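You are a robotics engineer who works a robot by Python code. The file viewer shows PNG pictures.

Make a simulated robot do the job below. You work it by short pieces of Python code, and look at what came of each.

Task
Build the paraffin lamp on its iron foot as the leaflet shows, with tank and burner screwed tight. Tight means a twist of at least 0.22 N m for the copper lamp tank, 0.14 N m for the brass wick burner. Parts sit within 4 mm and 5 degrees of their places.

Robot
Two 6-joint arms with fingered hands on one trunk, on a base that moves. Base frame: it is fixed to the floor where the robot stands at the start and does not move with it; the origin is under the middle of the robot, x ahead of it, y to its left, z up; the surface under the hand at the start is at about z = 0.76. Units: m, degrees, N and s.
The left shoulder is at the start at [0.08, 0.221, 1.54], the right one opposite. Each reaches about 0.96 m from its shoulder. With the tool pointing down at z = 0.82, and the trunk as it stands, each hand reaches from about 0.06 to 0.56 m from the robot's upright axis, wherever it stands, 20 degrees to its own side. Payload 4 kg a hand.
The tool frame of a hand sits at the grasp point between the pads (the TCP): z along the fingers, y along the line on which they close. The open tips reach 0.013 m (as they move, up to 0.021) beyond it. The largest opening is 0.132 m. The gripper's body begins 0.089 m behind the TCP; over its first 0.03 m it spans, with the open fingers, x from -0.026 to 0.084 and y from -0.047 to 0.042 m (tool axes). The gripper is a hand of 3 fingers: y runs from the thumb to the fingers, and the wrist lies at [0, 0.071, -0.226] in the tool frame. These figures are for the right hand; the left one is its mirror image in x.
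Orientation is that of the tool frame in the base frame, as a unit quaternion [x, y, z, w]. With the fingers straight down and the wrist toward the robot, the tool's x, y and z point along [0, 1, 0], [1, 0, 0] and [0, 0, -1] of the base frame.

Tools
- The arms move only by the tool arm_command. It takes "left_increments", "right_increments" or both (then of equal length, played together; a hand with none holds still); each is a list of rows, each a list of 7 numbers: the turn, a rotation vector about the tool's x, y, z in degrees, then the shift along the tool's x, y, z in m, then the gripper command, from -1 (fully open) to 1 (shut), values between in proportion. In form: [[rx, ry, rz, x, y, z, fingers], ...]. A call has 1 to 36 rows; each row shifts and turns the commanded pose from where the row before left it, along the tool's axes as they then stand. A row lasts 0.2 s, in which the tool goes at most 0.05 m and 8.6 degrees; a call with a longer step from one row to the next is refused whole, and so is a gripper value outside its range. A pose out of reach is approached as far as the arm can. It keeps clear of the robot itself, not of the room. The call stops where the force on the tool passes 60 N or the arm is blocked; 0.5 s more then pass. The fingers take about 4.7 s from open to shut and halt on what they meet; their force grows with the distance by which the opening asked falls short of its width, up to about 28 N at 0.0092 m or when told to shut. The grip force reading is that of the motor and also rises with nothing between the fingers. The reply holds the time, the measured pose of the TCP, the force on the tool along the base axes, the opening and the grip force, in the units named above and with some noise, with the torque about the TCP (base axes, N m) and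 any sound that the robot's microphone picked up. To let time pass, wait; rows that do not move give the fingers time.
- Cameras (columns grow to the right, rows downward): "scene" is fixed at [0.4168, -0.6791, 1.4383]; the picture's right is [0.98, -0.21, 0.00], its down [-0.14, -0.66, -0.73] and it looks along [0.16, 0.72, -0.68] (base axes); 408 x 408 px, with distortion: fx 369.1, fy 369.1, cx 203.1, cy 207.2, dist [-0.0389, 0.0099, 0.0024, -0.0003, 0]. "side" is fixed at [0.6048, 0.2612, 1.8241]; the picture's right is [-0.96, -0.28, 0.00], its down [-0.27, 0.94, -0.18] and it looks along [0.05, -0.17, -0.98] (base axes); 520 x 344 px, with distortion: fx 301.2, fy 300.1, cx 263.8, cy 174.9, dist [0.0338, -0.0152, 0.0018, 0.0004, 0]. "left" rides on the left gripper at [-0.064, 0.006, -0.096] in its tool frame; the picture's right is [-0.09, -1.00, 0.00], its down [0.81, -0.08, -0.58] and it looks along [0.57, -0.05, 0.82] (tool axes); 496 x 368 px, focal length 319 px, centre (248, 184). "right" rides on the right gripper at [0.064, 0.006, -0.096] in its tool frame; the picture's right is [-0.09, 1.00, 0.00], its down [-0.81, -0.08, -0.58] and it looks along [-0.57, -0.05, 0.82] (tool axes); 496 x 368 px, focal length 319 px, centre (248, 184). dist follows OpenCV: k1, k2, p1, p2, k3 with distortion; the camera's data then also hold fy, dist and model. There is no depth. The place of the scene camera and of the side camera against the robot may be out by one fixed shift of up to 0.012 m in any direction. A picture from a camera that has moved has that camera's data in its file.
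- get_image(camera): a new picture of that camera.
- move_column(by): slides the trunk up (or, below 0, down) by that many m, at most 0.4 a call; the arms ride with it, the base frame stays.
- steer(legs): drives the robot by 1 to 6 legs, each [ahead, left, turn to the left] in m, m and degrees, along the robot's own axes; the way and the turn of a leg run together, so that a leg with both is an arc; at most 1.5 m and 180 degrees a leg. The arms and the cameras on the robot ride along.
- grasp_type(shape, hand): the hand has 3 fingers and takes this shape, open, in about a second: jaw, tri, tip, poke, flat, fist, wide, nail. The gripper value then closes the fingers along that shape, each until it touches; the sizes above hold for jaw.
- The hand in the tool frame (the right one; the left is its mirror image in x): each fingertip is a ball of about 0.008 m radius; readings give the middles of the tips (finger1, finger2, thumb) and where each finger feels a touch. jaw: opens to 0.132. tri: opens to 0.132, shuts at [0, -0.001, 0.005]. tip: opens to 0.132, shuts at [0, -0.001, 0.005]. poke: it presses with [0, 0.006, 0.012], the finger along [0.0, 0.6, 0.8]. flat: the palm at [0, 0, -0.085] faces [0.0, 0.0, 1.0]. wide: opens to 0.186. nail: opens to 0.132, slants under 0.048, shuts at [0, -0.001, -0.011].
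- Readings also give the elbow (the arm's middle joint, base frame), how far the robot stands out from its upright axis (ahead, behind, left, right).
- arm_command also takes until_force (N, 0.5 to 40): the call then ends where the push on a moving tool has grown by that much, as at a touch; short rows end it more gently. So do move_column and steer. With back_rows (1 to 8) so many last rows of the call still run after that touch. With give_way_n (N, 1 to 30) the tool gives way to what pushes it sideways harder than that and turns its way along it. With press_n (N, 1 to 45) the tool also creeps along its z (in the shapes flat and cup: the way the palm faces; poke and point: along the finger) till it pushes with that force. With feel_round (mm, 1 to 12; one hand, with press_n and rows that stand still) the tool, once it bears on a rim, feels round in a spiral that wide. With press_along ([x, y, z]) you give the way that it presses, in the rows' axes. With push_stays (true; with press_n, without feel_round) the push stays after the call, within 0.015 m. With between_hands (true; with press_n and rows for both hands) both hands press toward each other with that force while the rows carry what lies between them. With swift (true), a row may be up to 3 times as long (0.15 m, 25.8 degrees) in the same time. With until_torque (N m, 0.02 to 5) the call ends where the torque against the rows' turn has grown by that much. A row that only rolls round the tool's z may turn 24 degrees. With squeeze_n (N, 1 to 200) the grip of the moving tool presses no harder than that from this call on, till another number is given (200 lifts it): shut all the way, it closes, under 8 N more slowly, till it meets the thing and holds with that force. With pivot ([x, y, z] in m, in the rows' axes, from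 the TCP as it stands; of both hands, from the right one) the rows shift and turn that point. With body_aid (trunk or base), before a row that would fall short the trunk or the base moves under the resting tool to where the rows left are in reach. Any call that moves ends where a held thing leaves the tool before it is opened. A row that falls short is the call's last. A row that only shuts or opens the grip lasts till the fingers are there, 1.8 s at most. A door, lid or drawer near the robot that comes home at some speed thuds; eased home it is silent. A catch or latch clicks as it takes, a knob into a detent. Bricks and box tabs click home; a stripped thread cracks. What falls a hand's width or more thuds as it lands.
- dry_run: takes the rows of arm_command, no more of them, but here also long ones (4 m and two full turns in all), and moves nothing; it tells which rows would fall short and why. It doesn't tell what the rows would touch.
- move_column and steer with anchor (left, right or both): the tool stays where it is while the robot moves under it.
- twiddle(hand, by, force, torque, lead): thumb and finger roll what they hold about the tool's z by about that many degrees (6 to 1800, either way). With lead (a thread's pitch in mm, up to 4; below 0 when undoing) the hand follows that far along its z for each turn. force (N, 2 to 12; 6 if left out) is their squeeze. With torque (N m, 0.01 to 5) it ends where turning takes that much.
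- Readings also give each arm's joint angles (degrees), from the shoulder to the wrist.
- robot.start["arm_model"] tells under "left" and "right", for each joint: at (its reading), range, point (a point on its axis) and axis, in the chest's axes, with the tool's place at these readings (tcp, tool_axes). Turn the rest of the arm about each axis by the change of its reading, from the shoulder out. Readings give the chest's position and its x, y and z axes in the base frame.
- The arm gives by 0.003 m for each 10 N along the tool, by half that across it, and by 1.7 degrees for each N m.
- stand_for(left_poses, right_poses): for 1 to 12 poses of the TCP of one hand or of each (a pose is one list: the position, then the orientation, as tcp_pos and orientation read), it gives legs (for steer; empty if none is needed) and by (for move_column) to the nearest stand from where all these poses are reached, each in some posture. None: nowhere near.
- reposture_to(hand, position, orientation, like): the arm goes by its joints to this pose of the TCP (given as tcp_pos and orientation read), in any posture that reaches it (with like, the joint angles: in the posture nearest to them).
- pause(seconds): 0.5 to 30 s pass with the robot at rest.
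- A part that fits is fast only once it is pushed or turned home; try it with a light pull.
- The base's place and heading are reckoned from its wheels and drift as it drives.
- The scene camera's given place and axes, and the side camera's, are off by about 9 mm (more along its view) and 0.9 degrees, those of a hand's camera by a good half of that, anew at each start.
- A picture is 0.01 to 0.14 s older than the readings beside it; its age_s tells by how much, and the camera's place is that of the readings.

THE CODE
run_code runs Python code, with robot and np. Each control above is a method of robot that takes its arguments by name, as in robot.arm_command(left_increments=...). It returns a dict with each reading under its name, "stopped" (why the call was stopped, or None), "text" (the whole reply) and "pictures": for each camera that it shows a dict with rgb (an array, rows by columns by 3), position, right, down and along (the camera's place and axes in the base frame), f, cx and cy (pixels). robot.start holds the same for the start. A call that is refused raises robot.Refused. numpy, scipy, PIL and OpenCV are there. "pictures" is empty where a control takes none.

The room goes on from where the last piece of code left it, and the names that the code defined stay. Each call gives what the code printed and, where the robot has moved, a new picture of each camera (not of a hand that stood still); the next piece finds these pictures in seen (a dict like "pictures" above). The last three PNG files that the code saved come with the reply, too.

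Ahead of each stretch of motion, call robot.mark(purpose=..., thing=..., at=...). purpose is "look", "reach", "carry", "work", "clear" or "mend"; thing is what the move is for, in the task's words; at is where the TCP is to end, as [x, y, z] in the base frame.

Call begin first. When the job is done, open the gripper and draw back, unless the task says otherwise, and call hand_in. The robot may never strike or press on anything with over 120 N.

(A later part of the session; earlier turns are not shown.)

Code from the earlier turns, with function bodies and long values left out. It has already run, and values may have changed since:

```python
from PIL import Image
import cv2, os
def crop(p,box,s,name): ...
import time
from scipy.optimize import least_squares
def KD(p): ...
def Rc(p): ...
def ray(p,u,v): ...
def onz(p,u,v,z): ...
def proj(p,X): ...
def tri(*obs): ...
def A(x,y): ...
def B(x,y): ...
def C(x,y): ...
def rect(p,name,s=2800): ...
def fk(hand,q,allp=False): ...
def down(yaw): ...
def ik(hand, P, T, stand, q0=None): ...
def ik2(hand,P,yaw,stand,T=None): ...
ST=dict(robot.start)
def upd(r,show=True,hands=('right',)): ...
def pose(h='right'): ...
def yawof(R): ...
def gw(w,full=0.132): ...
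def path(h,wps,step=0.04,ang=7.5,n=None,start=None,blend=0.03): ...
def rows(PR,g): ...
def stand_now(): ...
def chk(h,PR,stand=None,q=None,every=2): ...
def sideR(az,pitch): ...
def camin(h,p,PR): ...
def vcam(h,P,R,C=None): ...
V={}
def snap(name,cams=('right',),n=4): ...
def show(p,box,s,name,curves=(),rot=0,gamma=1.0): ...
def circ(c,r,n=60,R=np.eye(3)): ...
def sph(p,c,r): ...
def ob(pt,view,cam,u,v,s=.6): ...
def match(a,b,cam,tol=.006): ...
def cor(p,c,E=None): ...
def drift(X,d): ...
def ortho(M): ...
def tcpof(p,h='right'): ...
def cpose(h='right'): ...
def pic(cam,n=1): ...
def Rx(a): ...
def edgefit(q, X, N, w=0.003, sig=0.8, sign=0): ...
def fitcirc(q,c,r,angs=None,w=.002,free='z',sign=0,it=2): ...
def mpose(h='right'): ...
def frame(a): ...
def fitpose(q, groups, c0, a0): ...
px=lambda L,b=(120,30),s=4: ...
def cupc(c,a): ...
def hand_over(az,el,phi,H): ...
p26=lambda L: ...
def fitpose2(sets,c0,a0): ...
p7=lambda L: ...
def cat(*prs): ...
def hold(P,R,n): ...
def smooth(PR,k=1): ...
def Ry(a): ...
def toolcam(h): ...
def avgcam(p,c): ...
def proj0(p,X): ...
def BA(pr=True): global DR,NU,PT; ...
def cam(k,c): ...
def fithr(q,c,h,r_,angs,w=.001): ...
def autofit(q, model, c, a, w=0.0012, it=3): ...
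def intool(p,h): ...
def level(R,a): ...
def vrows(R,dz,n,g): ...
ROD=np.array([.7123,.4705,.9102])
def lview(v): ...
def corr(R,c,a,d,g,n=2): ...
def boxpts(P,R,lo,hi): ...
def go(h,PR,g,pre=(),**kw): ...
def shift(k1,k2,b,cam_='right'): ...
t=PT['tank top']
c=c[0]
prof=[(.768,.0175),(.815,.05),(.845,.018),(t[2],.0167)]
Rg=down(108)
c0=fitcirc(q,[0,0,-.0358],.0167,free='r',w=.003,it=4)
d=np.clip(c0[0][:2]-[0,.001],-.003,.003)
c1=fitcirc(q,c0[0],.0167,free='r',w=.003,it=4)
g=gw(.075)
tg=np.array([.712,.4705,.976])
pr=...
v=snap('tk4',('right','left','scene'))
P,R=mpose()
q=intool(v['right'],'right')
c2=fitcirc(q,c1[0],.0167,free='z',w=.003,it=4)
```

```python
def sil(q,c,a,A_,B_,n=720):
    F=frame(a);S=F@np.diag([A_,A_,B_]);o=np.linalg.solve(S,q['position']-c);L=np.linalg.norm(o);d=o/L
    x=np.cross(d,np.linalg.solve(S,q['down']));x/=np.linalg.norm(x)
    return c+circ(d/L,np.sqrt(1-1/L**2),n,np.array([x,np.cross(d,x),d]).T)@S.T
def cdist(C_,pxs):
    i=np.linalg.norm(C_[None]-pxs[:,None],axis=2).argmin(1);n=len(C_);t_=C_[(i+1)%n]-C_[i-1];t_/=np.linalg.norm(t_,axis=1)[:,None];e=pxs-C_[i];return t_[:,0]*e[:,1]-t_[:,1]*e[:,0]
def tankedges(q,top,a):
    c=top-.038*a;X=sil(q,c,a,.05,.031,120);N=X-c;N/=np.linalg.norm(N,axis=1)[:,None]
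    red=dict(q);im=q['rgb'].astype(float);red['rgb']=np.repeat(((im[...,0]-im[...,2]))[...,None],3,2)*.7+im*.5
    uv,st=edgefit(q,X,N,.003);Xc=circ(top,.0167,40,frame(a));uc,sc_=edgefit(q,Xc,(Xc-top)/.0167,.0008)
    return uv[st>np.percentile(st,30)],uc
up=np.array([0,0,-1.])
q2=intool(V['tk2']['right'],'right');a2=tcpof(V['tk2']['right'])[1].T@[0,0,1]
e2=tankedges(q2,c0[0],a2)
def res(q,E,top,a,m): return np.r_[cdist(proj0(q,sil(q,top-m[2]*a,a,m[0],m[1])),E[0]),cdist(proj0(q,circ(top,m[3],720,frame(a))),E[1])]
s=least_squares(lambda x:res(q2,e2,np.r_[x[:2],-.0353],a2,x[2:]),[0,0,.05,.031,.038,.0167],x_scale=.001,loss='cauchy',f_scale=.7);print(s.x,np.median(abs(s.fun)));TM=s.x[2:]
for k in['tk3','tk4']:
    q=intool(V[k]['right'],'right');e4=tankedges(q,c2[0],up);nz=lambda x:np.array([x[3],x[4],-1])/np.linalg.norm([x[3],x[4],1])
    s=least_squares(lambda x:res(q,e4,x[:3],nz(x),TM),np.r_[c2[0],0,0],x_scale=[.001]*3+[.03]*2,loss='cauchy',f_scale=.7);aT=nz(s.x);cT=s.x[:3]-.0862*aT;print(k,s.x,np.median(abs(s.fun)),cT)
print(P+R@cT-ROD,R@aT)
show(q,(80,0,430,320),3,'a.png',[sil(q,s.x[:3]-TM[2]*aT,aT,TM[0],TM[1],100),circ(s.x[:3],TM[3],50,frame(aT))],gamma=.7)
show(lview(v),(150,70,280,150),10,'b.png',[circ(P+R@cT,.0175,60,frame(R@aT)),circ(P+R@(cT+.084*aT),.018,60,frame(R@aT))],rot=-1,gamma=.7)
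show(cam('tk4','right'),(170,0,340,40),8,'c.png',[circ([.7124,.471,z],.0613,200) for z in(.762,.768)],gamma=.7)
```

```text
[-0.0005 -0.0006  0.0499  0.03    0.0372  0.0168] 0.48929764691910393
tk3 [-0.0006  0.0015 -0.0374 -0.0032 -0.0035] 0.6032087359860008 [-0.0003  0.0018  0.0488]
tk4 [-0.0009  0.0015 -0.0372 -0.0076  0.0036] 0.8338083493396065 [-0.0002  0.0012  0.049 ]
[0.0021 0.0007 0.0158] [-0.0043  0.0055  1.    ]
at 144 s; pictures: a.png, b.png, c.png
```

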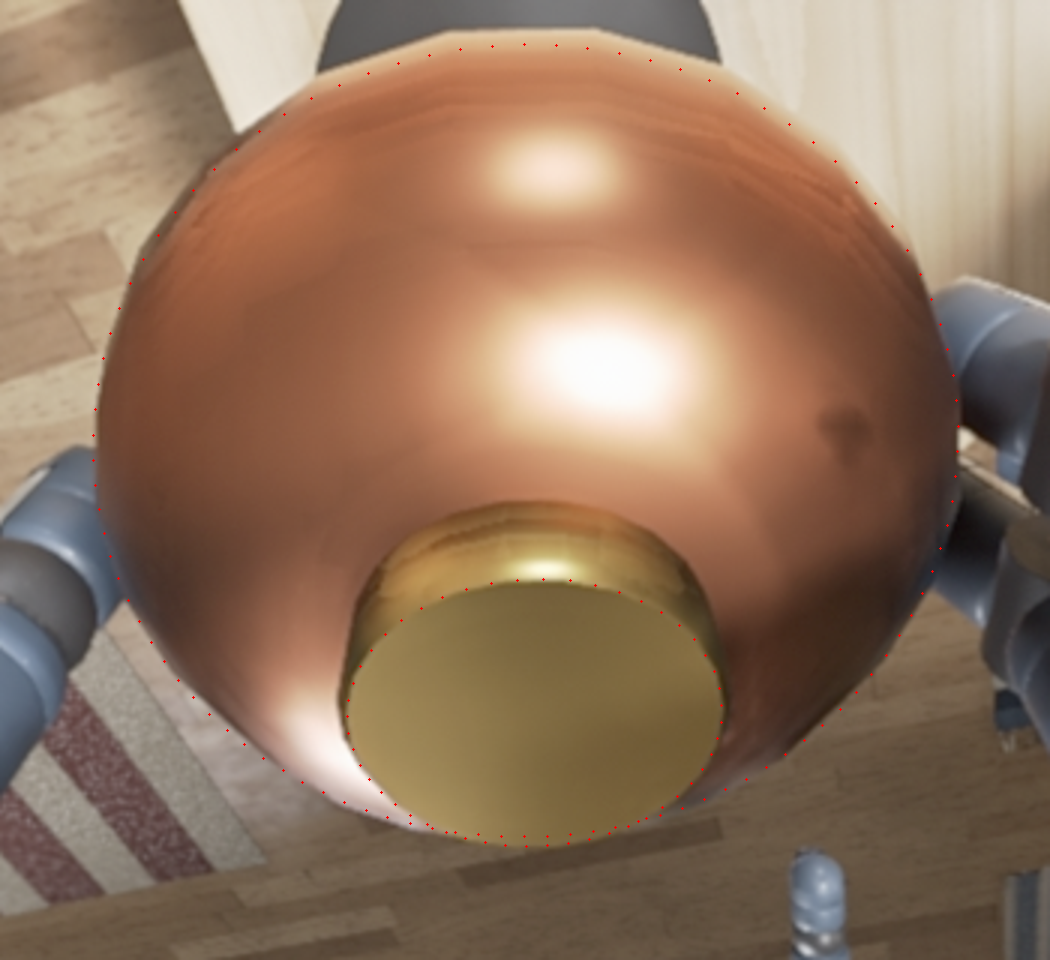

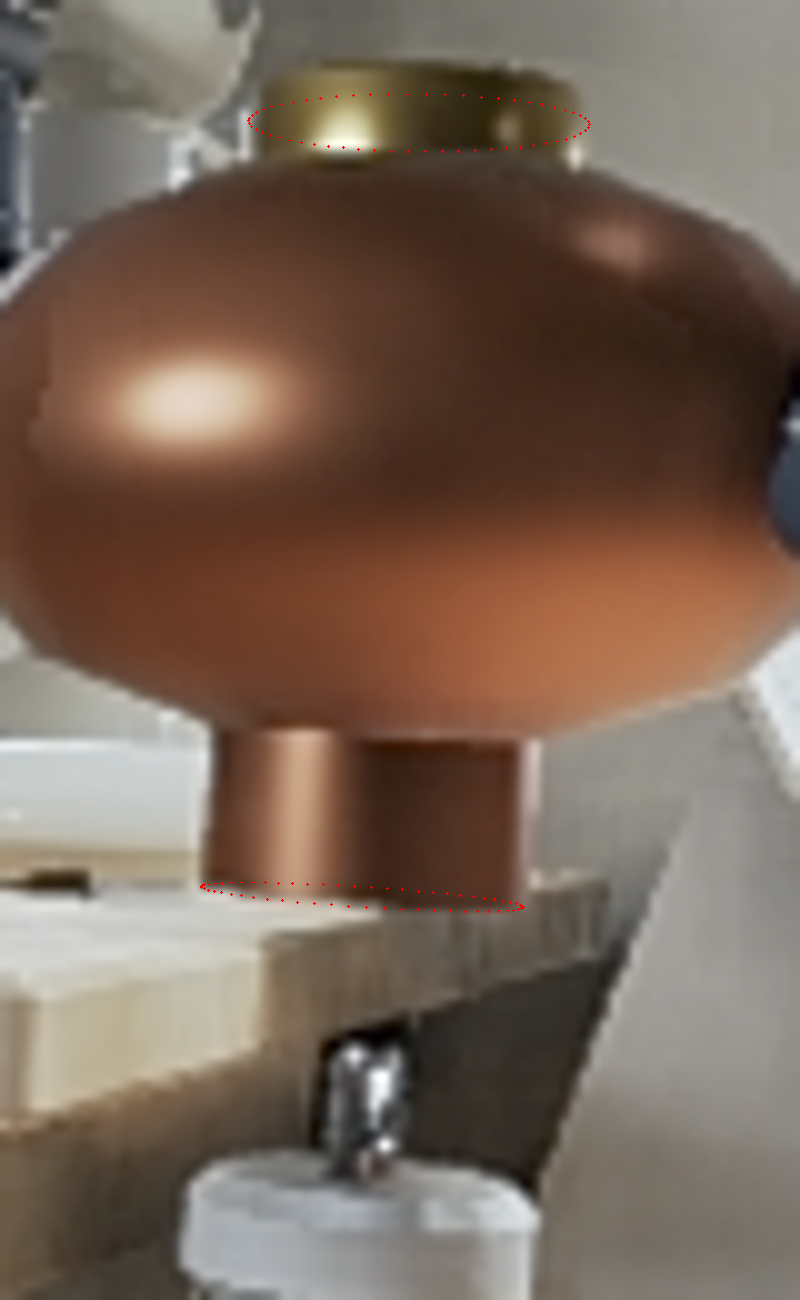

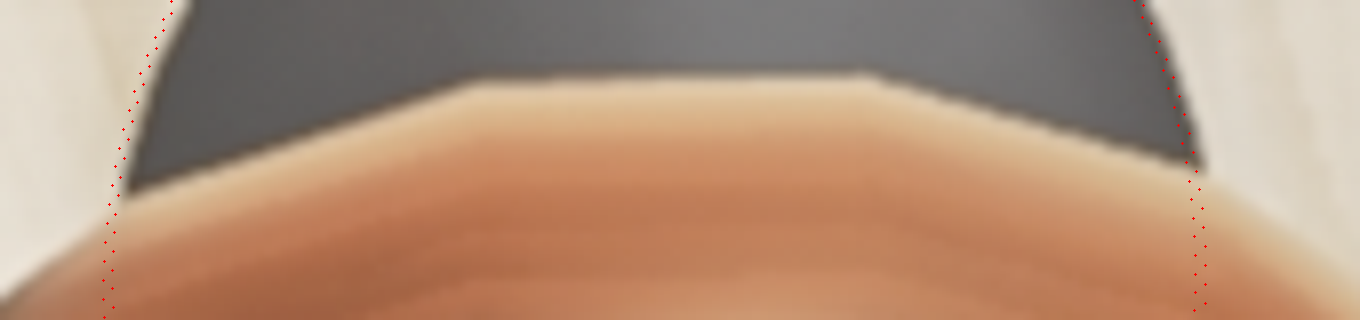

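```python
rw,RT=corr(R,cT,aT,[-.0022,-.0002,-.012],g,n=3)
r=upd(robot.arm_command(right_increments=rw+vrows(RT,-.0012,16,g),until_force=3));print(r['text'][-300:])
v=snap('tk5',('right','left'));P,R=mpose();print(P+R@cT-ROD,R@aT)
def tkview(v,nme='b.png'):
    P,R=mpose();z=(P+R@cT)[2]
    show(lview(v),(160,70,290,150),10,nme,[circ([*ROD[:2],z],.0175),circ([*ROD[:2],z+.084],.0175),circ(ROD,.004)],rot=-1,gamma=.7)
tkview(v)
```

```text
stopped: stopped in row 16 (right hand): the force on the tool changed by as much as was asked; the commanded pose now lies on the row's line, as far along as the tool got clock 148.2
right [0.7128 0.4714 0.9484] yaw -170.3 z [-0.005  0.004 -1.   ] F [-1.7, 1.8, -3.4] M [0.08, -0.21, -0.01] w 0.0938 gf 16.6
  tips [[0.0125, 0.0552, 0.0043], [-0.0115, 0.0548, 0.0058], [0.0, -0.0541, 0.0056]] q [-33.0, 31.0, 0.0, 80.2, -14.9, -73.6, -157.2]
  extra {'right_touch': [[0.0101, 0.0512, 0.0026], [-0.0111, 0.0494, 0.0039], [-0.0012, -0.0492, -0.0006]], "right joints allow a turn about the tool's z of": [110.0, -10.0], 'stopped in row 16 (right hand)': "the force on the tool changed by as much as was asked; the commanded pose now lies on the row's line, as far along as the tool got"}
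8, 0.308]
chest position: [0.0996, 0.379, 1.3943]
chest axes: [[1.0, -0.0032, -0.0094], [0.0031, 1.0, -0.0085], [0.0094, 0.0085, 0.9999]]
stopped in row 16 (right hand): the force on the tool changed by as much as was asked; the commanded pose now lies on the row's line, as far along as the tool got
[-0.0009  0.0013 -0.0111] [0.0017 0.0029 1.    ]
at 148 s; pictures: scene, right, side, b.png
```

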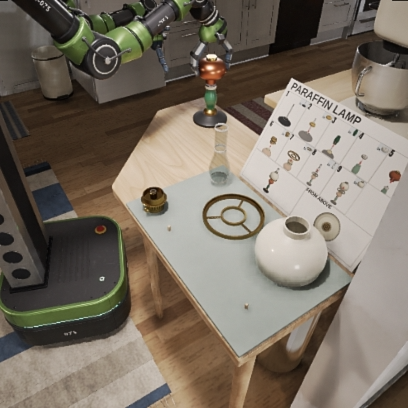

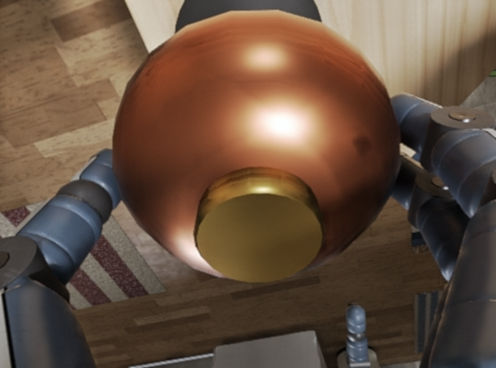

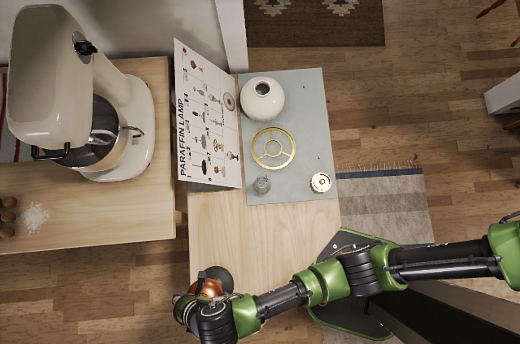

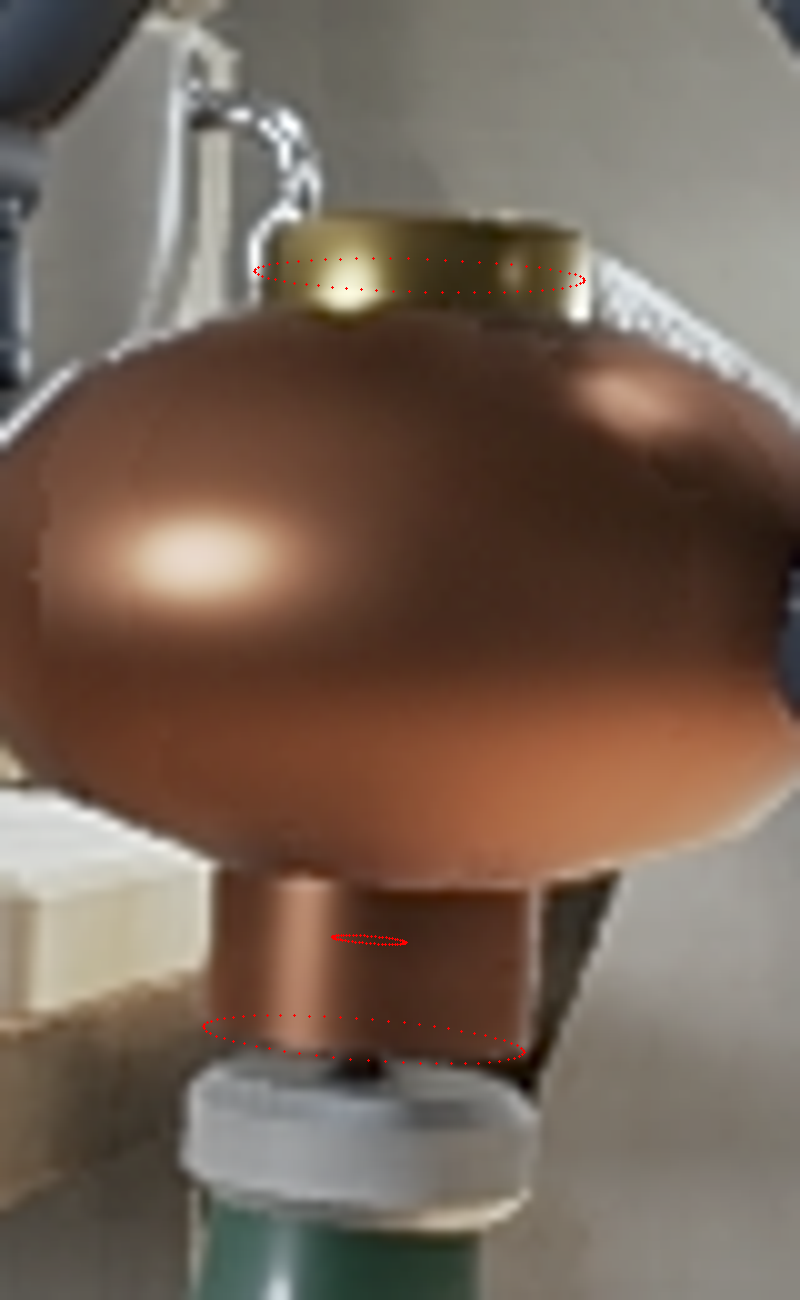

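```python
robot.mark(purpose='work',thing='copper lamp tank',at=[.7125,.471,.944])
r=upd(robot.twiddle(hand='right',by=180,force=6,torque=.2,lead=1.25));print(r['text'][-500:])
v=snap('tk6',('right','left'));P,R=mpose();print(P+R@cT-ROD,R@aT);tkview(v)
```

```text
stopped: None clock 167.1
right [0.7119 0.4701 0.9488] yaw 130.0 z [-0.002  0.01  -1.   ] F [0.1, -0.2, -0.3] M [0.01, -0.02, 0.02] w 0.1129 gf 0.0
  tips [[0.0124, 0.0652, 0.0052], [-0.0118, 0.0651, 0.0046], [-0.0005, -0.0665, 0.0042]] q [-36.9, 40.3, 0.0, 64.2, -39.8, -98.4, -101.0]
  extra {'left_mean force': [0.19, 0.0, 0.11], 'right_mean force': [-0.09, -0.18, -0.65], 'fingers rolled': 180.0, 'strokes': 4}
tip
right_fingertips: [[0.0124, 0.0652, 0.0052], [-0.0118, 0.0651, 0.0046], [-0.0005, -0.0665, 0.0042]]
right_joint angles: [-36.9, 40.3, 0.0, 64.2, -39.8, -98.4, -101.0]
right_elbow: [0.3819, 0.3088, 1.1313]
trunk travel left (down, up): [-0.644, 0.196]
robot x, y, heading: [0.0842, 0.3703, -0.2]
stands out: [0.684, 0.29, 0.608, 0.309]
chest position: [0.0996, 0.3788, 1.3943]
chest axes: [[1.0, -0.0033, -0.0094], [0.0032, 1.0, -0.0084], [0.0094, 0.0084, 0.9999]]
fingers rolled: 180.0
strokes: 4
[-0.0015  0.0014 -0.0104] [ 0.0056 -0.0017  1.    ]
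at 167 s; pictures: scene, right, side, b.png
```

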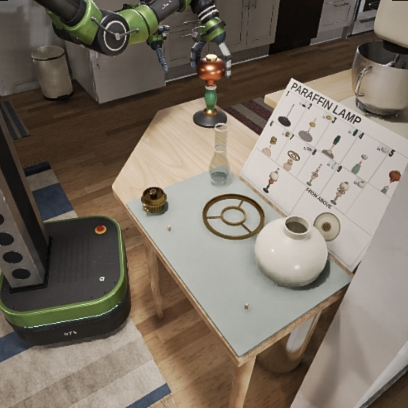

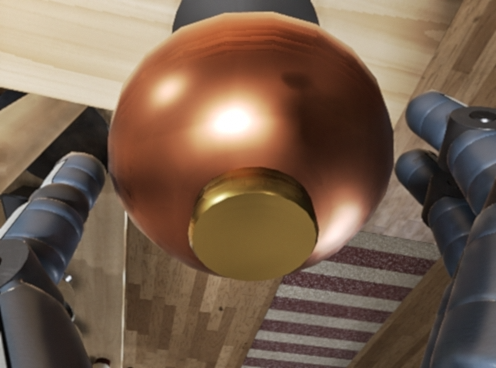

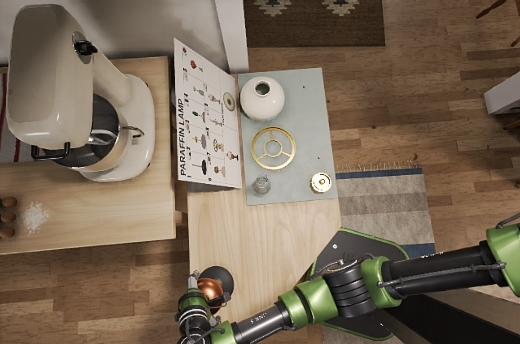

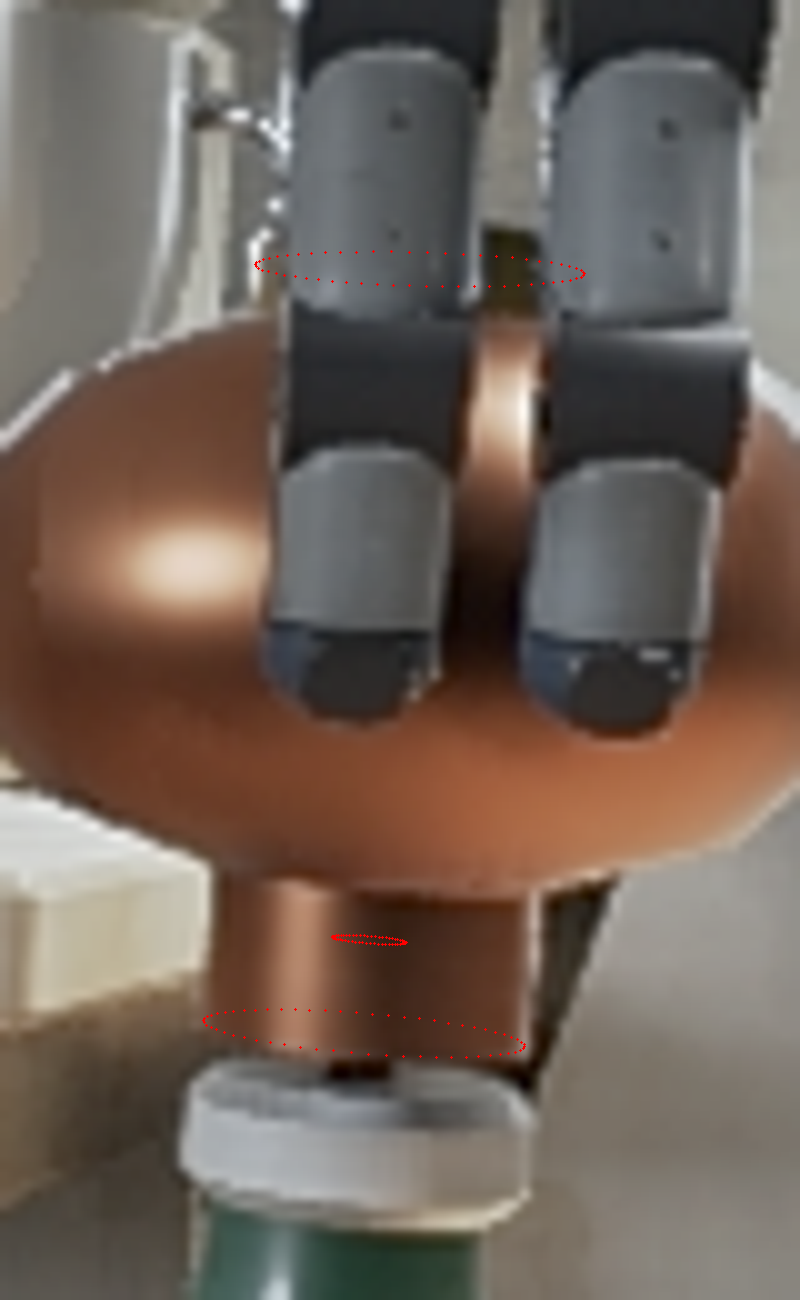

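```python
print(shift('tk5','tk6',(190,128,250,155),'left'),shift('tk1','tk6',(340,60,420,180),'left'))
r=upd(robot.twiddle(hand='right',by=1080,force=6,torque=.15,lead=1.25));print(r['text'][-300:])
v=snap('tk7',('right','left'));P,R=mpose();print(P+R@cT-ROD,R@aT);tkview(v)
print(shift('tk5','tk7',(190,128,250,155),'left'),shift('tk1','tk7',(340,60,420,180),'left'))
```

```text
[ 0.8686 -0.6683] [0.065 0.033]
stopped: None clock 230.9
right [0.7116 0.4698 0.9443] yaw 90.2 z [ 0.018  0.01  -1.   ] F [0.1, -0.7, 0.3] M [0.0, -0.01, 0.0] w 0.1164 gf 0.1
  tips [[0.0128, 0.0661, 0.0062], [-0.0118, 0.0656, 0.0057], [-0.0005, -0.0665, 0.0042]] q [-35.9, 49.7, 0.0, 46.2, -35.4, -115.1, -64.0]
  extra {'left_mean force': [0.13, 0.05, 0.15], 'right_mean force': [-0.09, 0.17, -0.47], 'fingers rolled': 580.0, 'strokes': 10}
766]
trunk travel left (down, up): [-0.644, 0.196]
robot x, y, heading: [0.0842, 0.3703, -0.2]
stands out: [0.676, 0.29, 0.608, 0.309]
chest position: [0.0998, 0.3789, 1.3943]
chest axes: [[0.9999, -0.0033, -0.0095], [0.0032, 1.0, -0.0085], [0.0095, 0.0084, 0.9999]]
fingers rolled: 580.0
strokes: 10
[ 0.0006  0.0012 -0.014 ] [-0.0107 -0.0069  0.9999]
[0.5644 3.3566] [0.0736 0.0809]
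at 231 s; pictures: scene, right, side, b.png
```

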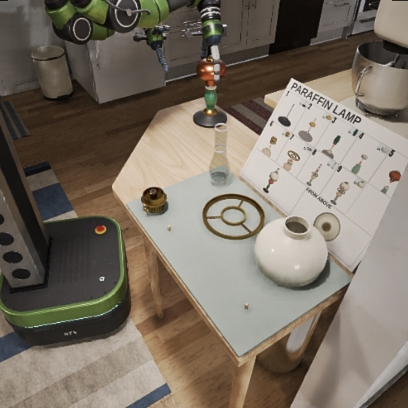

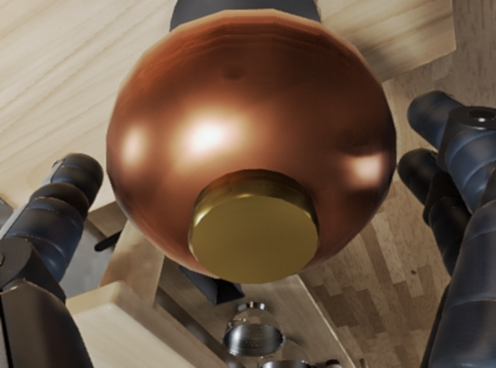

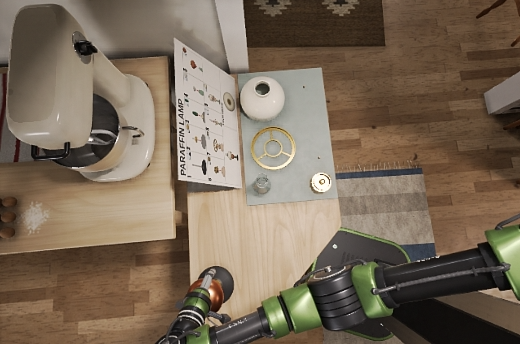

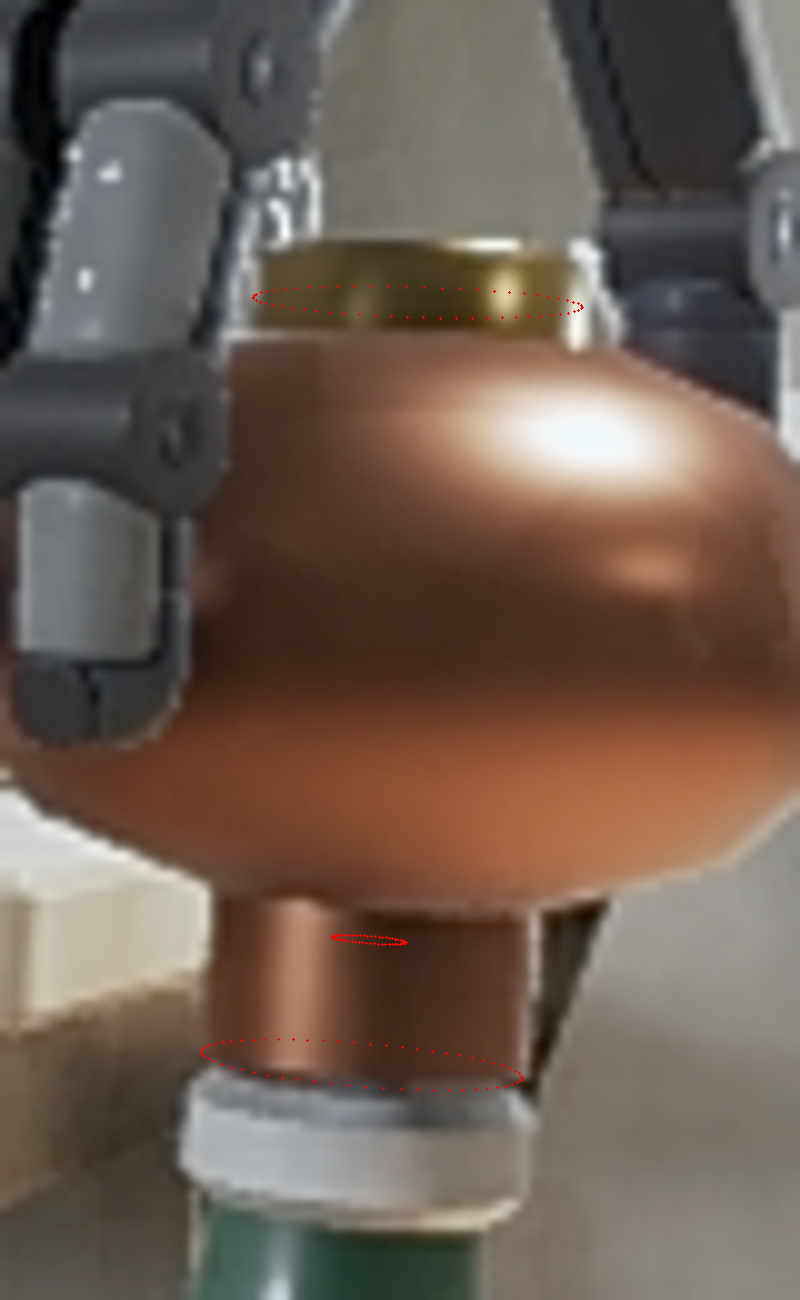

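```python
print(r['text'][:500]);print([k for k in r if k not in robot.start])
v=snap('tk7',('left',),n=8)
ims=[]
for k in['tk1','tk5','tk6','tk7']:
    ims.append(np.rot90(cv2.resize(V[k]['left']['rgb'][92:138,250:290],None,fx=9,fy=9,interpolation=cv2.INTER_CUBIC),-1))
Image.fromarray((255*(np.hstack(ims)/255)**.6).astype(np.uint8)).save('a.png')
```

```text
clock: 230.9
left_tcp_pos: [0.5927, 0.6914, 0.94]
left_orientation: [0.722, 0.068, 0.063, 0.685]
left_ft_force: [-0.8, 0.2, 0.6]
left_mean force: [0.13, 0.05, 0.15]
left_moment: [-0.01, -0.01, 0.0]
left_width: 0.1318
left_grip_force: 0.1
left_shape: jaw
left_fingertips: [[-0.0119, 0.0743, 0.0061], [0.0123, 0.0736, 0.0058], [-0.0001, -0.0744, 0.0042]]
left_joint angles: [40.0, 16.7, 0.0, 77.3, 44.0, -113.3, -108.3]
left_elbow: [0.2765, 0.6822, 1.0403]
right_tcp_pos: [0.7116, 0.4698, 0.9443]
right
['left_mean force', 'right_mean force', 'fingers rolled', 'strokes']
at 231 s; pictures: a.png
```

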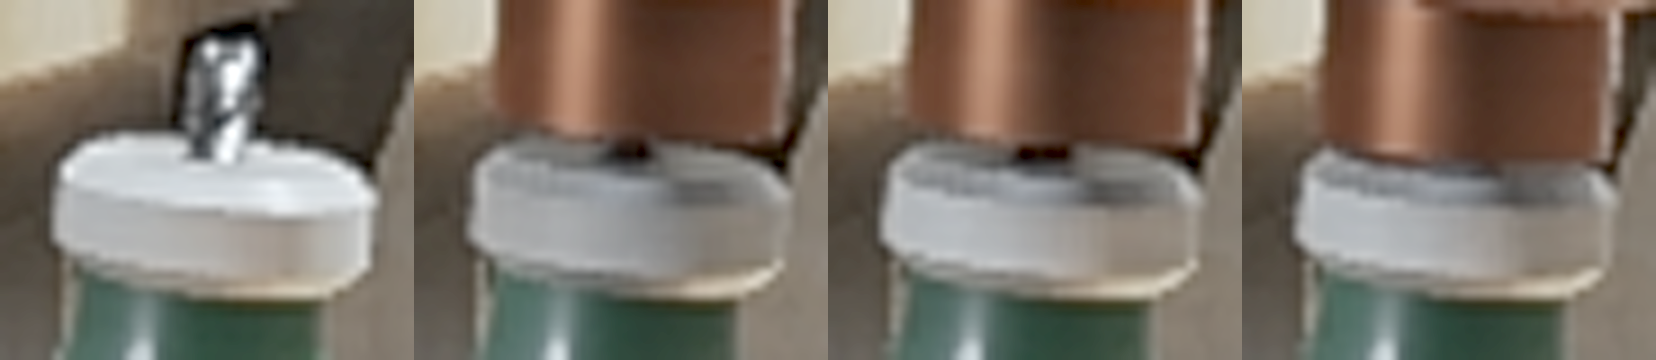

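```python
print(r['text'][480:])
```

```text
.4698, 0.9443]
right_orientation: [-0.002, 1.0, 0.005, 0.009]
right_ft_force: [0.1, -0.7, 0.3]
right_mean force: [-0.09, 0.17, -0.47]
right_moment: [0.0, -0.01, 0.0]
right_width: 0.1164
right_grip_force: 0.1
right_shape: tip
right_fingertips: [[0.0128, 0.0661, 0.0062], [-0.0118, 0.0656, 0.0057], [-0.0005, -0.0665, 0.0042]]
right_joint angles: [-35.9, 49.7, 0.0, 46.2, -35.4, -115.1, -64.0]
right_elbow: [0.4145, 0.3266, 1.1766]
trunk travel left (down, up): [-0.644, 0.196]
robot x, y, heading: [0.0842, 0.3703, -0.2]
stands out: [0.676, 0.29, 0.608, 0.309]
chest position: [0.0998, 0.3789, 1.3943]
chest axes: [[0.9999, -0.0033, -0.0095], [0.0032, 1.0, -0.0085], [0.0095, 0.0084, 0.9999]]
fingers rolled: 580.0
strokes: 10
at 231 s; pictures: none, as the robot has not moved
```

```python
def tankpos():
    v=snap('tmp',n=2);q=intool(v['right'],'right');c_=fitcirc(q,onz(q,255,236,-.037),.0168,free='z',w=.003,it=3)[0]
    E=tankedges(q,c_,up);P,R=mpose();a=R.T@[0,0,1]
    s=least_squares(lambda x:res(q,E,x,a,TM),c_,x_scale=.001,loss='cauchy',f_scale=.7);return s.x-.0372*a
ct=tankpos();print(ct);P,R=mpose()
GO,GC=gw(.110),gw(.075)
def back(ct,yaw=190):
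    P,R=mpose();C_=P+R@ct;RT=down(yaw);y0=yawof(R)%360;n=int(np.ceil(abs(yaw-y0)/8))
    pr=path('right',[(C_-RT@[0,.0005,0],RT)],n=n+1,start=(P,R));return upd(robot.arm_command(right_increments=rows(pr,GO)),show=False)
def stroke(deg=90,sq=5,tq=.12,step=11.25,pitch=.00125):
    n=int(round(deg/step))
    upd(robot.arm_command(right_increments=[[0,0,0,0,0,0,GC]],squeeze_n=sq),show=False);m0=ST['right_moment'],ST['right_ft_force'],ST['right_grip_force']
    r=upd(robot.arm_command(right_increments=[[0,0,step,0,0,pitch*step/360,GC]]*n,until_torque=tq),show=False)
    print(ST['clock'],m0,'->',pose()[0],round(yawof(pose()[1])%360,1),ST['right_moment'],ST['right_ft_force'],r['stopped'],r.get('sound'));return r
back(ct);print(tankpos(),pose()[0])
r=stroke()
def gapview(keys,box=(92,138,250,290)):
    Image.fromarray((255*(np.hstack([np.rot90(cv2.resize(V[k]['left']['rgb'][box[0]:box[1],box[2]:box[3]],None,fx=9,fy=9,interpolation=cv2.INTER_CUBIC),-1) for k in keys])/255)**.6).astype(np.uint8)).save('a.png')
snap('tk8',('left',));gapview(['tk1','tk7','tk8'])
```

```text
[ 0.0012 -0.0002 -0.002 ]
[-0.0011 -0.0003  0.0015] [0.713  0.4699 0.9473]
238.2 ([0.02, -0.1, 0.01], [1.2, -0.5, 0.0], 5.4) -> [0.7096 0.47   0.9475] 100.1 [-0.14, -0.01, 0.0] [4.4, 2.0, 0.2] None None
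at 238 s; pictures: scene, right, side, a.png
```

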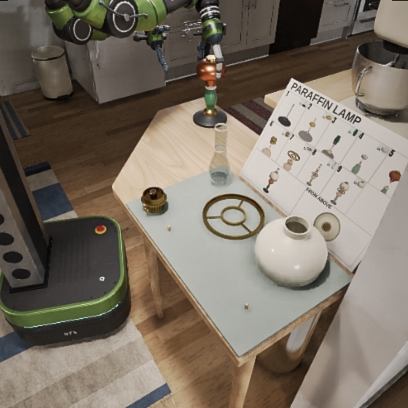

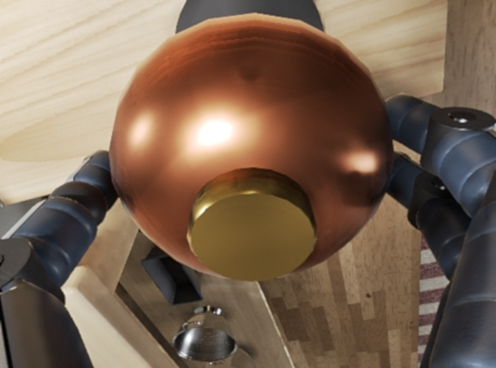

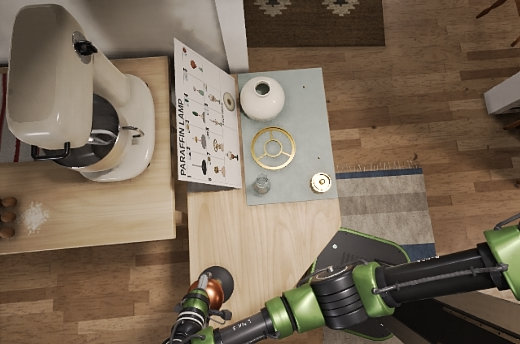

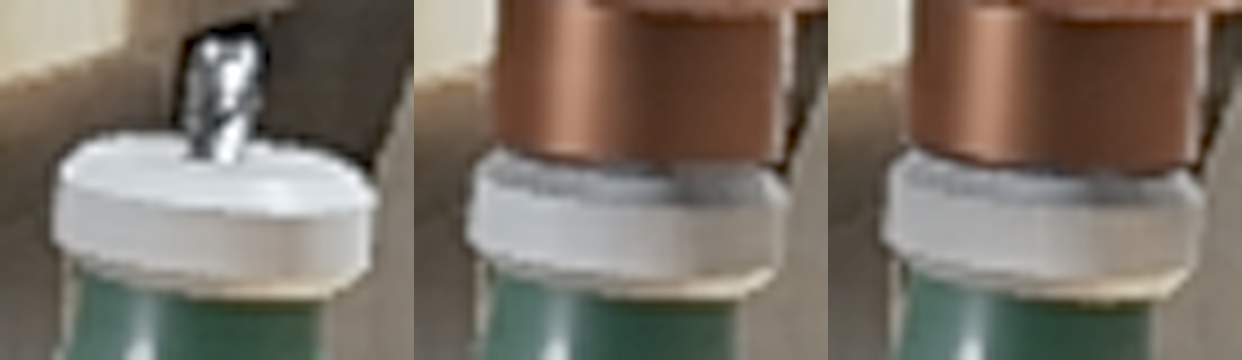

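```python
def turnrows(y0,deg,n,g,dz=0,comp=np.array([.0025,.0010,0])/90):
    out=[];s=deg/n
    for i in range(n):
        d=down(y0-i*s).T@(comp*s);out.append([0,0,float(s),float(d[0]),float(d[1]),float(dz/n),g])
    return out
def back2(deg,comp=None,GO_=None):
    go_=GO if GO_ is None else GO_
    y=yawof(pose()[1]);kw={} if comp is None else dict(comp=comp)
    return upd(robot.arm_command(right_increments=[[0,0,0,0,0,0,go_]]+turnrows(y,-deg,max(2,int(np.ceil(deg/18))),go_,**kw)),show=False)
def stroke2(deg=90,sq=5,tq=.12,step=11.25,pitch=.00125,GC_=None):
    gc=GC if GC_ is None else GC_
    upd(robot.arm_command(right_increments=[[0,0,0,0,0,0,gc]],squeeze_n=sq),show=False);m0=ST['right_ft_force'],ST['right_grip_force']
    r=upd(robot.arm_command(right_increments=turnrows(yawof(pose()[1]),deg,int(round(deg/step)),gc,pitch*deg/360),until_torque=tq),show=False)
    print(ST['clock'],m0,'->',pose()[0],round(yawof(pose()[1])%360,1),'M',ST['right_moment'],'F',ST['right_ft_force'],r['stopped'],[(k,r[k]) for k in r if 'sound' in k or 'heard' in k]);return r
back2(90,comp=np.zeros(3))
for i in range(3):
    r=stroke2()
    if r['stopped'] or np.linalg.norm(ST['right_ft_force'])>6 or i==2: break
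    back2(90)
snap('tk9',('left',));gapview(['tk1','tk7','tk8','tk9'])
```

```text
244.5 ([2.2, 0.1, -0.3], 5.1) -> [0.7122 0.4708 0.9474] 100.2 M [-0.09, -0.01, 0.04] F [-1.5, 1.0, 0.3] None []
250.1 ([1.9, -0.6, -0.1], 4.2) -> [0.7106 0.4706 0.9484] 100.3 M [-0.04, -0.01, 0.06] F [-2.7, -0.6, -0.6] None []
257.0 ([1.8, 0.9, 0.5], 4.7) -> [0.7121 0.4724 0.9482] 100.3 M [-0.08, 0.01, 0.03] F [-2.9, -1.8, 0.9] None []
at 257 s; pictures: scene, side, a.png
```

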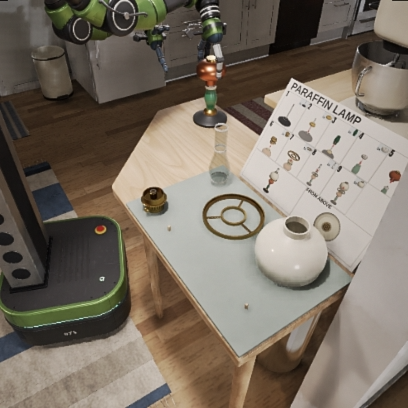

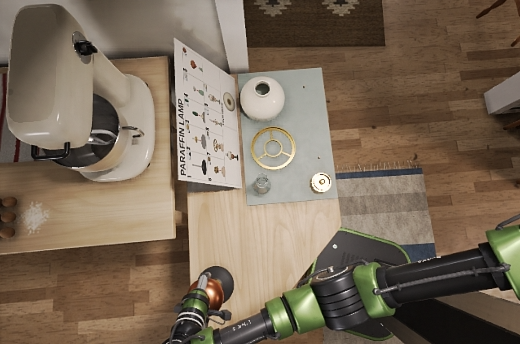

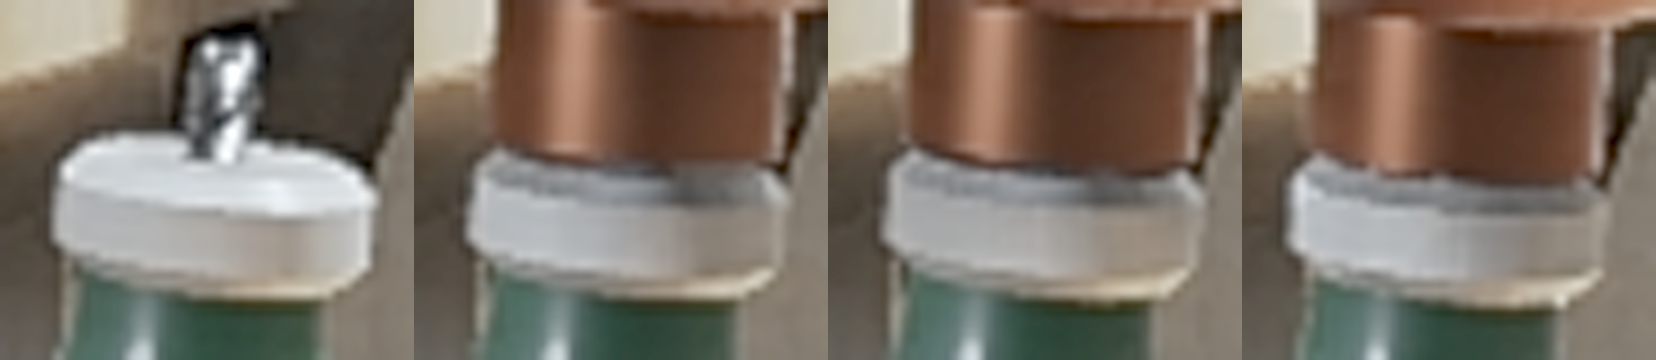

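```python
back2(90,comp=np.array([.0019,.0012,0])/90)
turnrows.__defaults__=(0,np.array([.0009,.0003,0])/90)
snap('tk10',('left',));print('foot',shift('tk1','tk10',(340,60,420,180),'left'),'stem',shift('tk1','tk10',(285,90,330,140),'left'),tankpos(),pose()[0])
for i in range(3):
    r=stroke2(step=9)
    if r['stopped'] or np.linalg.norm(ST['right_ft_force'])>5 or i==2: break
    back2(90)
snap('tk11',('left',));gapview(['tk1','tk9','tk10','tk11'])
```

```text
foot [0.5235 0.6874] stem [0.2655 0.3525] [-0.0006 -0.0003  0.0029] [0.712  0.4721 0.9482]
264.5 ([2.3, -0.4, 0.6], 5.4) -> [0.7111 0.4704 0.948 ] 100.2 M [-0.07, -0.01, 0.05] F [-3.2, -0.1, -0.1] None []
271.3 ([1.1, 0.2, 1.0], 4.6) -> [0.7114 0.4708 0.9485] 99.9 M [0.0, 0.0, 0.04] F [-2.2, 1.0, 1.4] None []
277.9 ([1.9, -0.1, 0.0], 4.5) -> [0.712  0.4705 0.9479] 100.1 M [-0.08, -0.03, 0.05] F [-1.9, 2.0, -0.1] None []
at 278 s; pictures: scene, side, a.png
```

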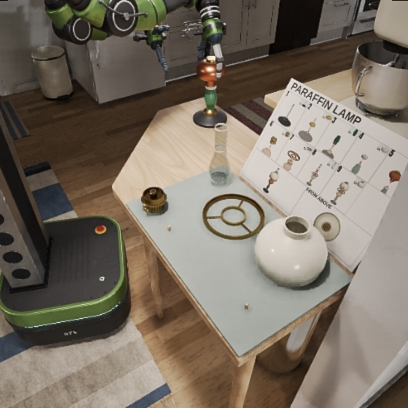

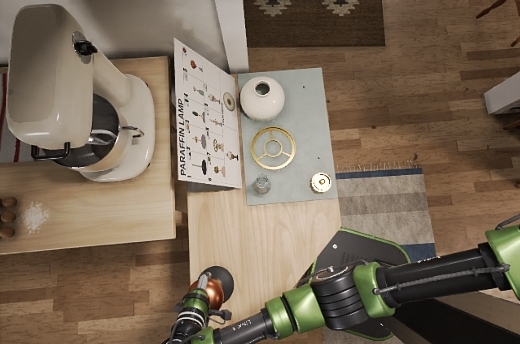

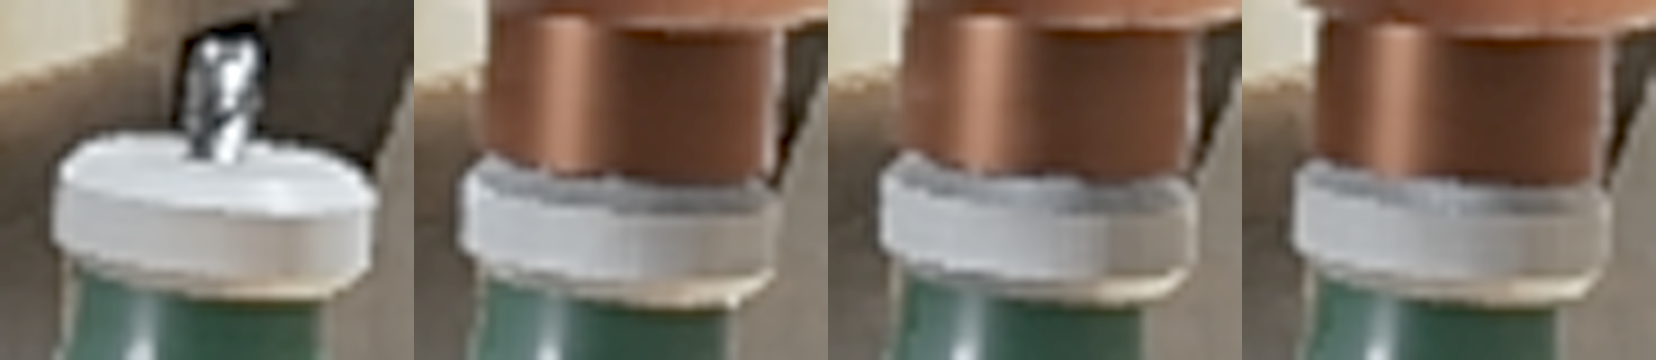

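```python
for i in range(2):
    back2(90)
    r=stroke2(step=6,tq=.10)
    if r['stopped'] or np.linalg.norm(ST['right_ft_force'])>5 or ST['right_moment'][2]>.1: break
snap('tk12',('left',));gapview(['tk1','tk10','tk11','tk12']);print('foot',shift('tk1','tk12',(340,60,420,180),'left'))
```

```text
285.6 ([0.7, 0.2, -0.8], 5.4) -> [0.7104 0.4703 0.948 ] 100.1 M [-0.01, -0.03, 0.1] F [-2.0, 0.0, 0.8] stopped in row 15 (right hand): the torque grew by the amount asked; the commanded pose is now the measured one []
foot [0.4184 0.5906]
at 286 s; pictures: scene, side, a.png
```

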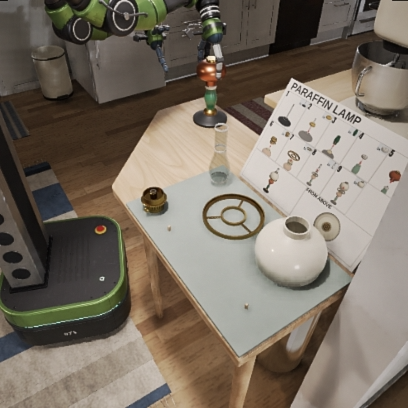

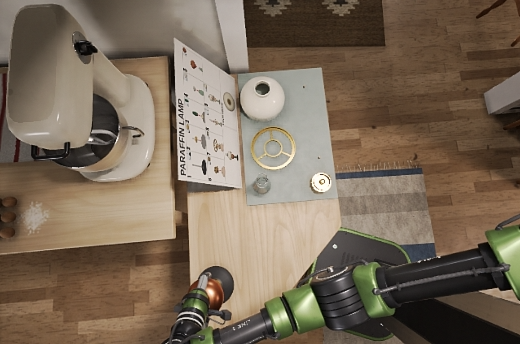

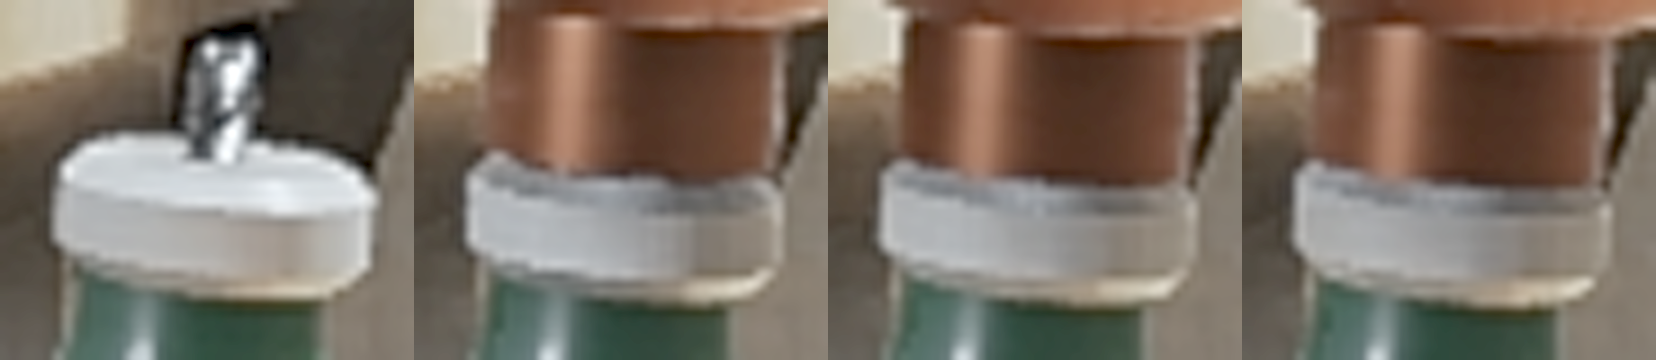

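```python
back2(80);print(ST['right_moment'],pose()[0])
upd(robot.arm_command(right_increments=[[0,0,0,0,0,0,GC]],squeeze_n=12),show=False);print(ST['right_moment'],ST['right_ft_force'],ST['right_grip_force'])
def tighten(deg,n,tq,g,**kw):
    r=upd(robot.arm_command(right_increments=turnrows(yawof(pose()[1]),deg,n,g),until_torque=tq,**kw),show=False)
    print(ST['clock'],pose()[0],round(yawof(pose()[1])%360,1),'M',ST['right_moment'],'F',ST['right_ft_force'],ST['right_grip_force'],r['stopped'],[(k,r[k]) for k in r if 'sound' in k or 'heard' in k]);return r
r=tighten(24,12,.28,GC)
```

```text
[0.0, -0.02, -0.01] [0.7099 0.4698 0.9481]
[0.0, -0.04, 0.03] [2.4, 0.3, -1.0] 12.3
293.2 [0.7102 0.47   0.948 ] 156.9 M [0.0, 0.0, 0.26] F [2.5, 0.3, 1.0] 11.9 None []
at 293 s; pictures: scene, right, side
```

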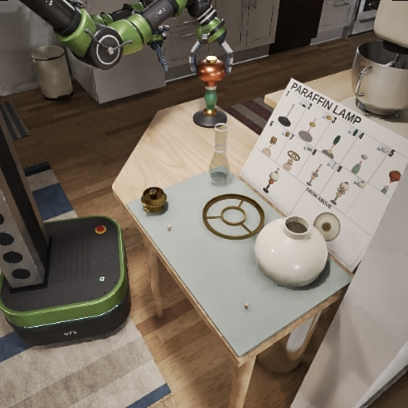

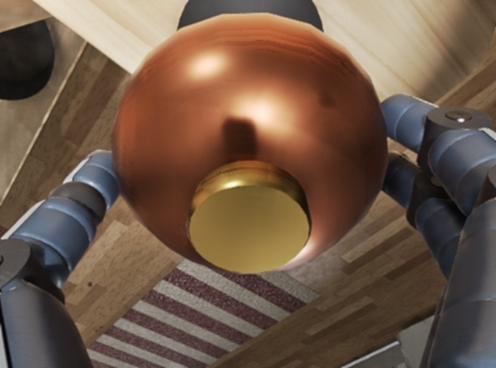

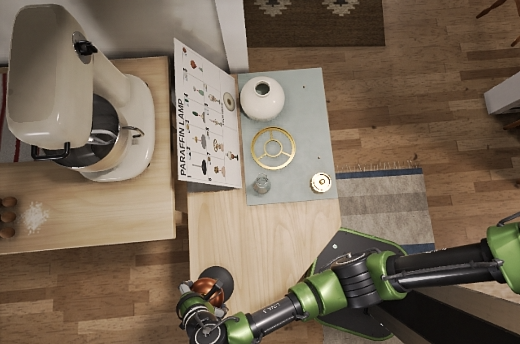

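```python
r=tighten(8,5,.09,GC)
def readM(n=4):
    M=[]
    for i in range(n): upd(robot.pause(seconds=.5),show=False);M.append(ST['right_moment'][2])
    print(M,np.mean(M),ST['right_mean force'])
readM(3)
snap('tk13',('left','right'));gapview(['tk1','tk11','tk12','tk13']);print('foot',shift('tk1','tk13',(340,60,420,180),'left'))
```

```text
294.6 [0.7102 0.4701 0.948 ] 149.1 M [-0.01, 0.03, 0.32] F [1.5, -0.1, 0.4] 11.9 None []
[0.34, 0.32, 0.31] 0.3233333333333333 [0.27, 0.98, 0.33]
foot [0.3991 0.4906]
at 296 s; pictures: scene, right, side, a.png
```

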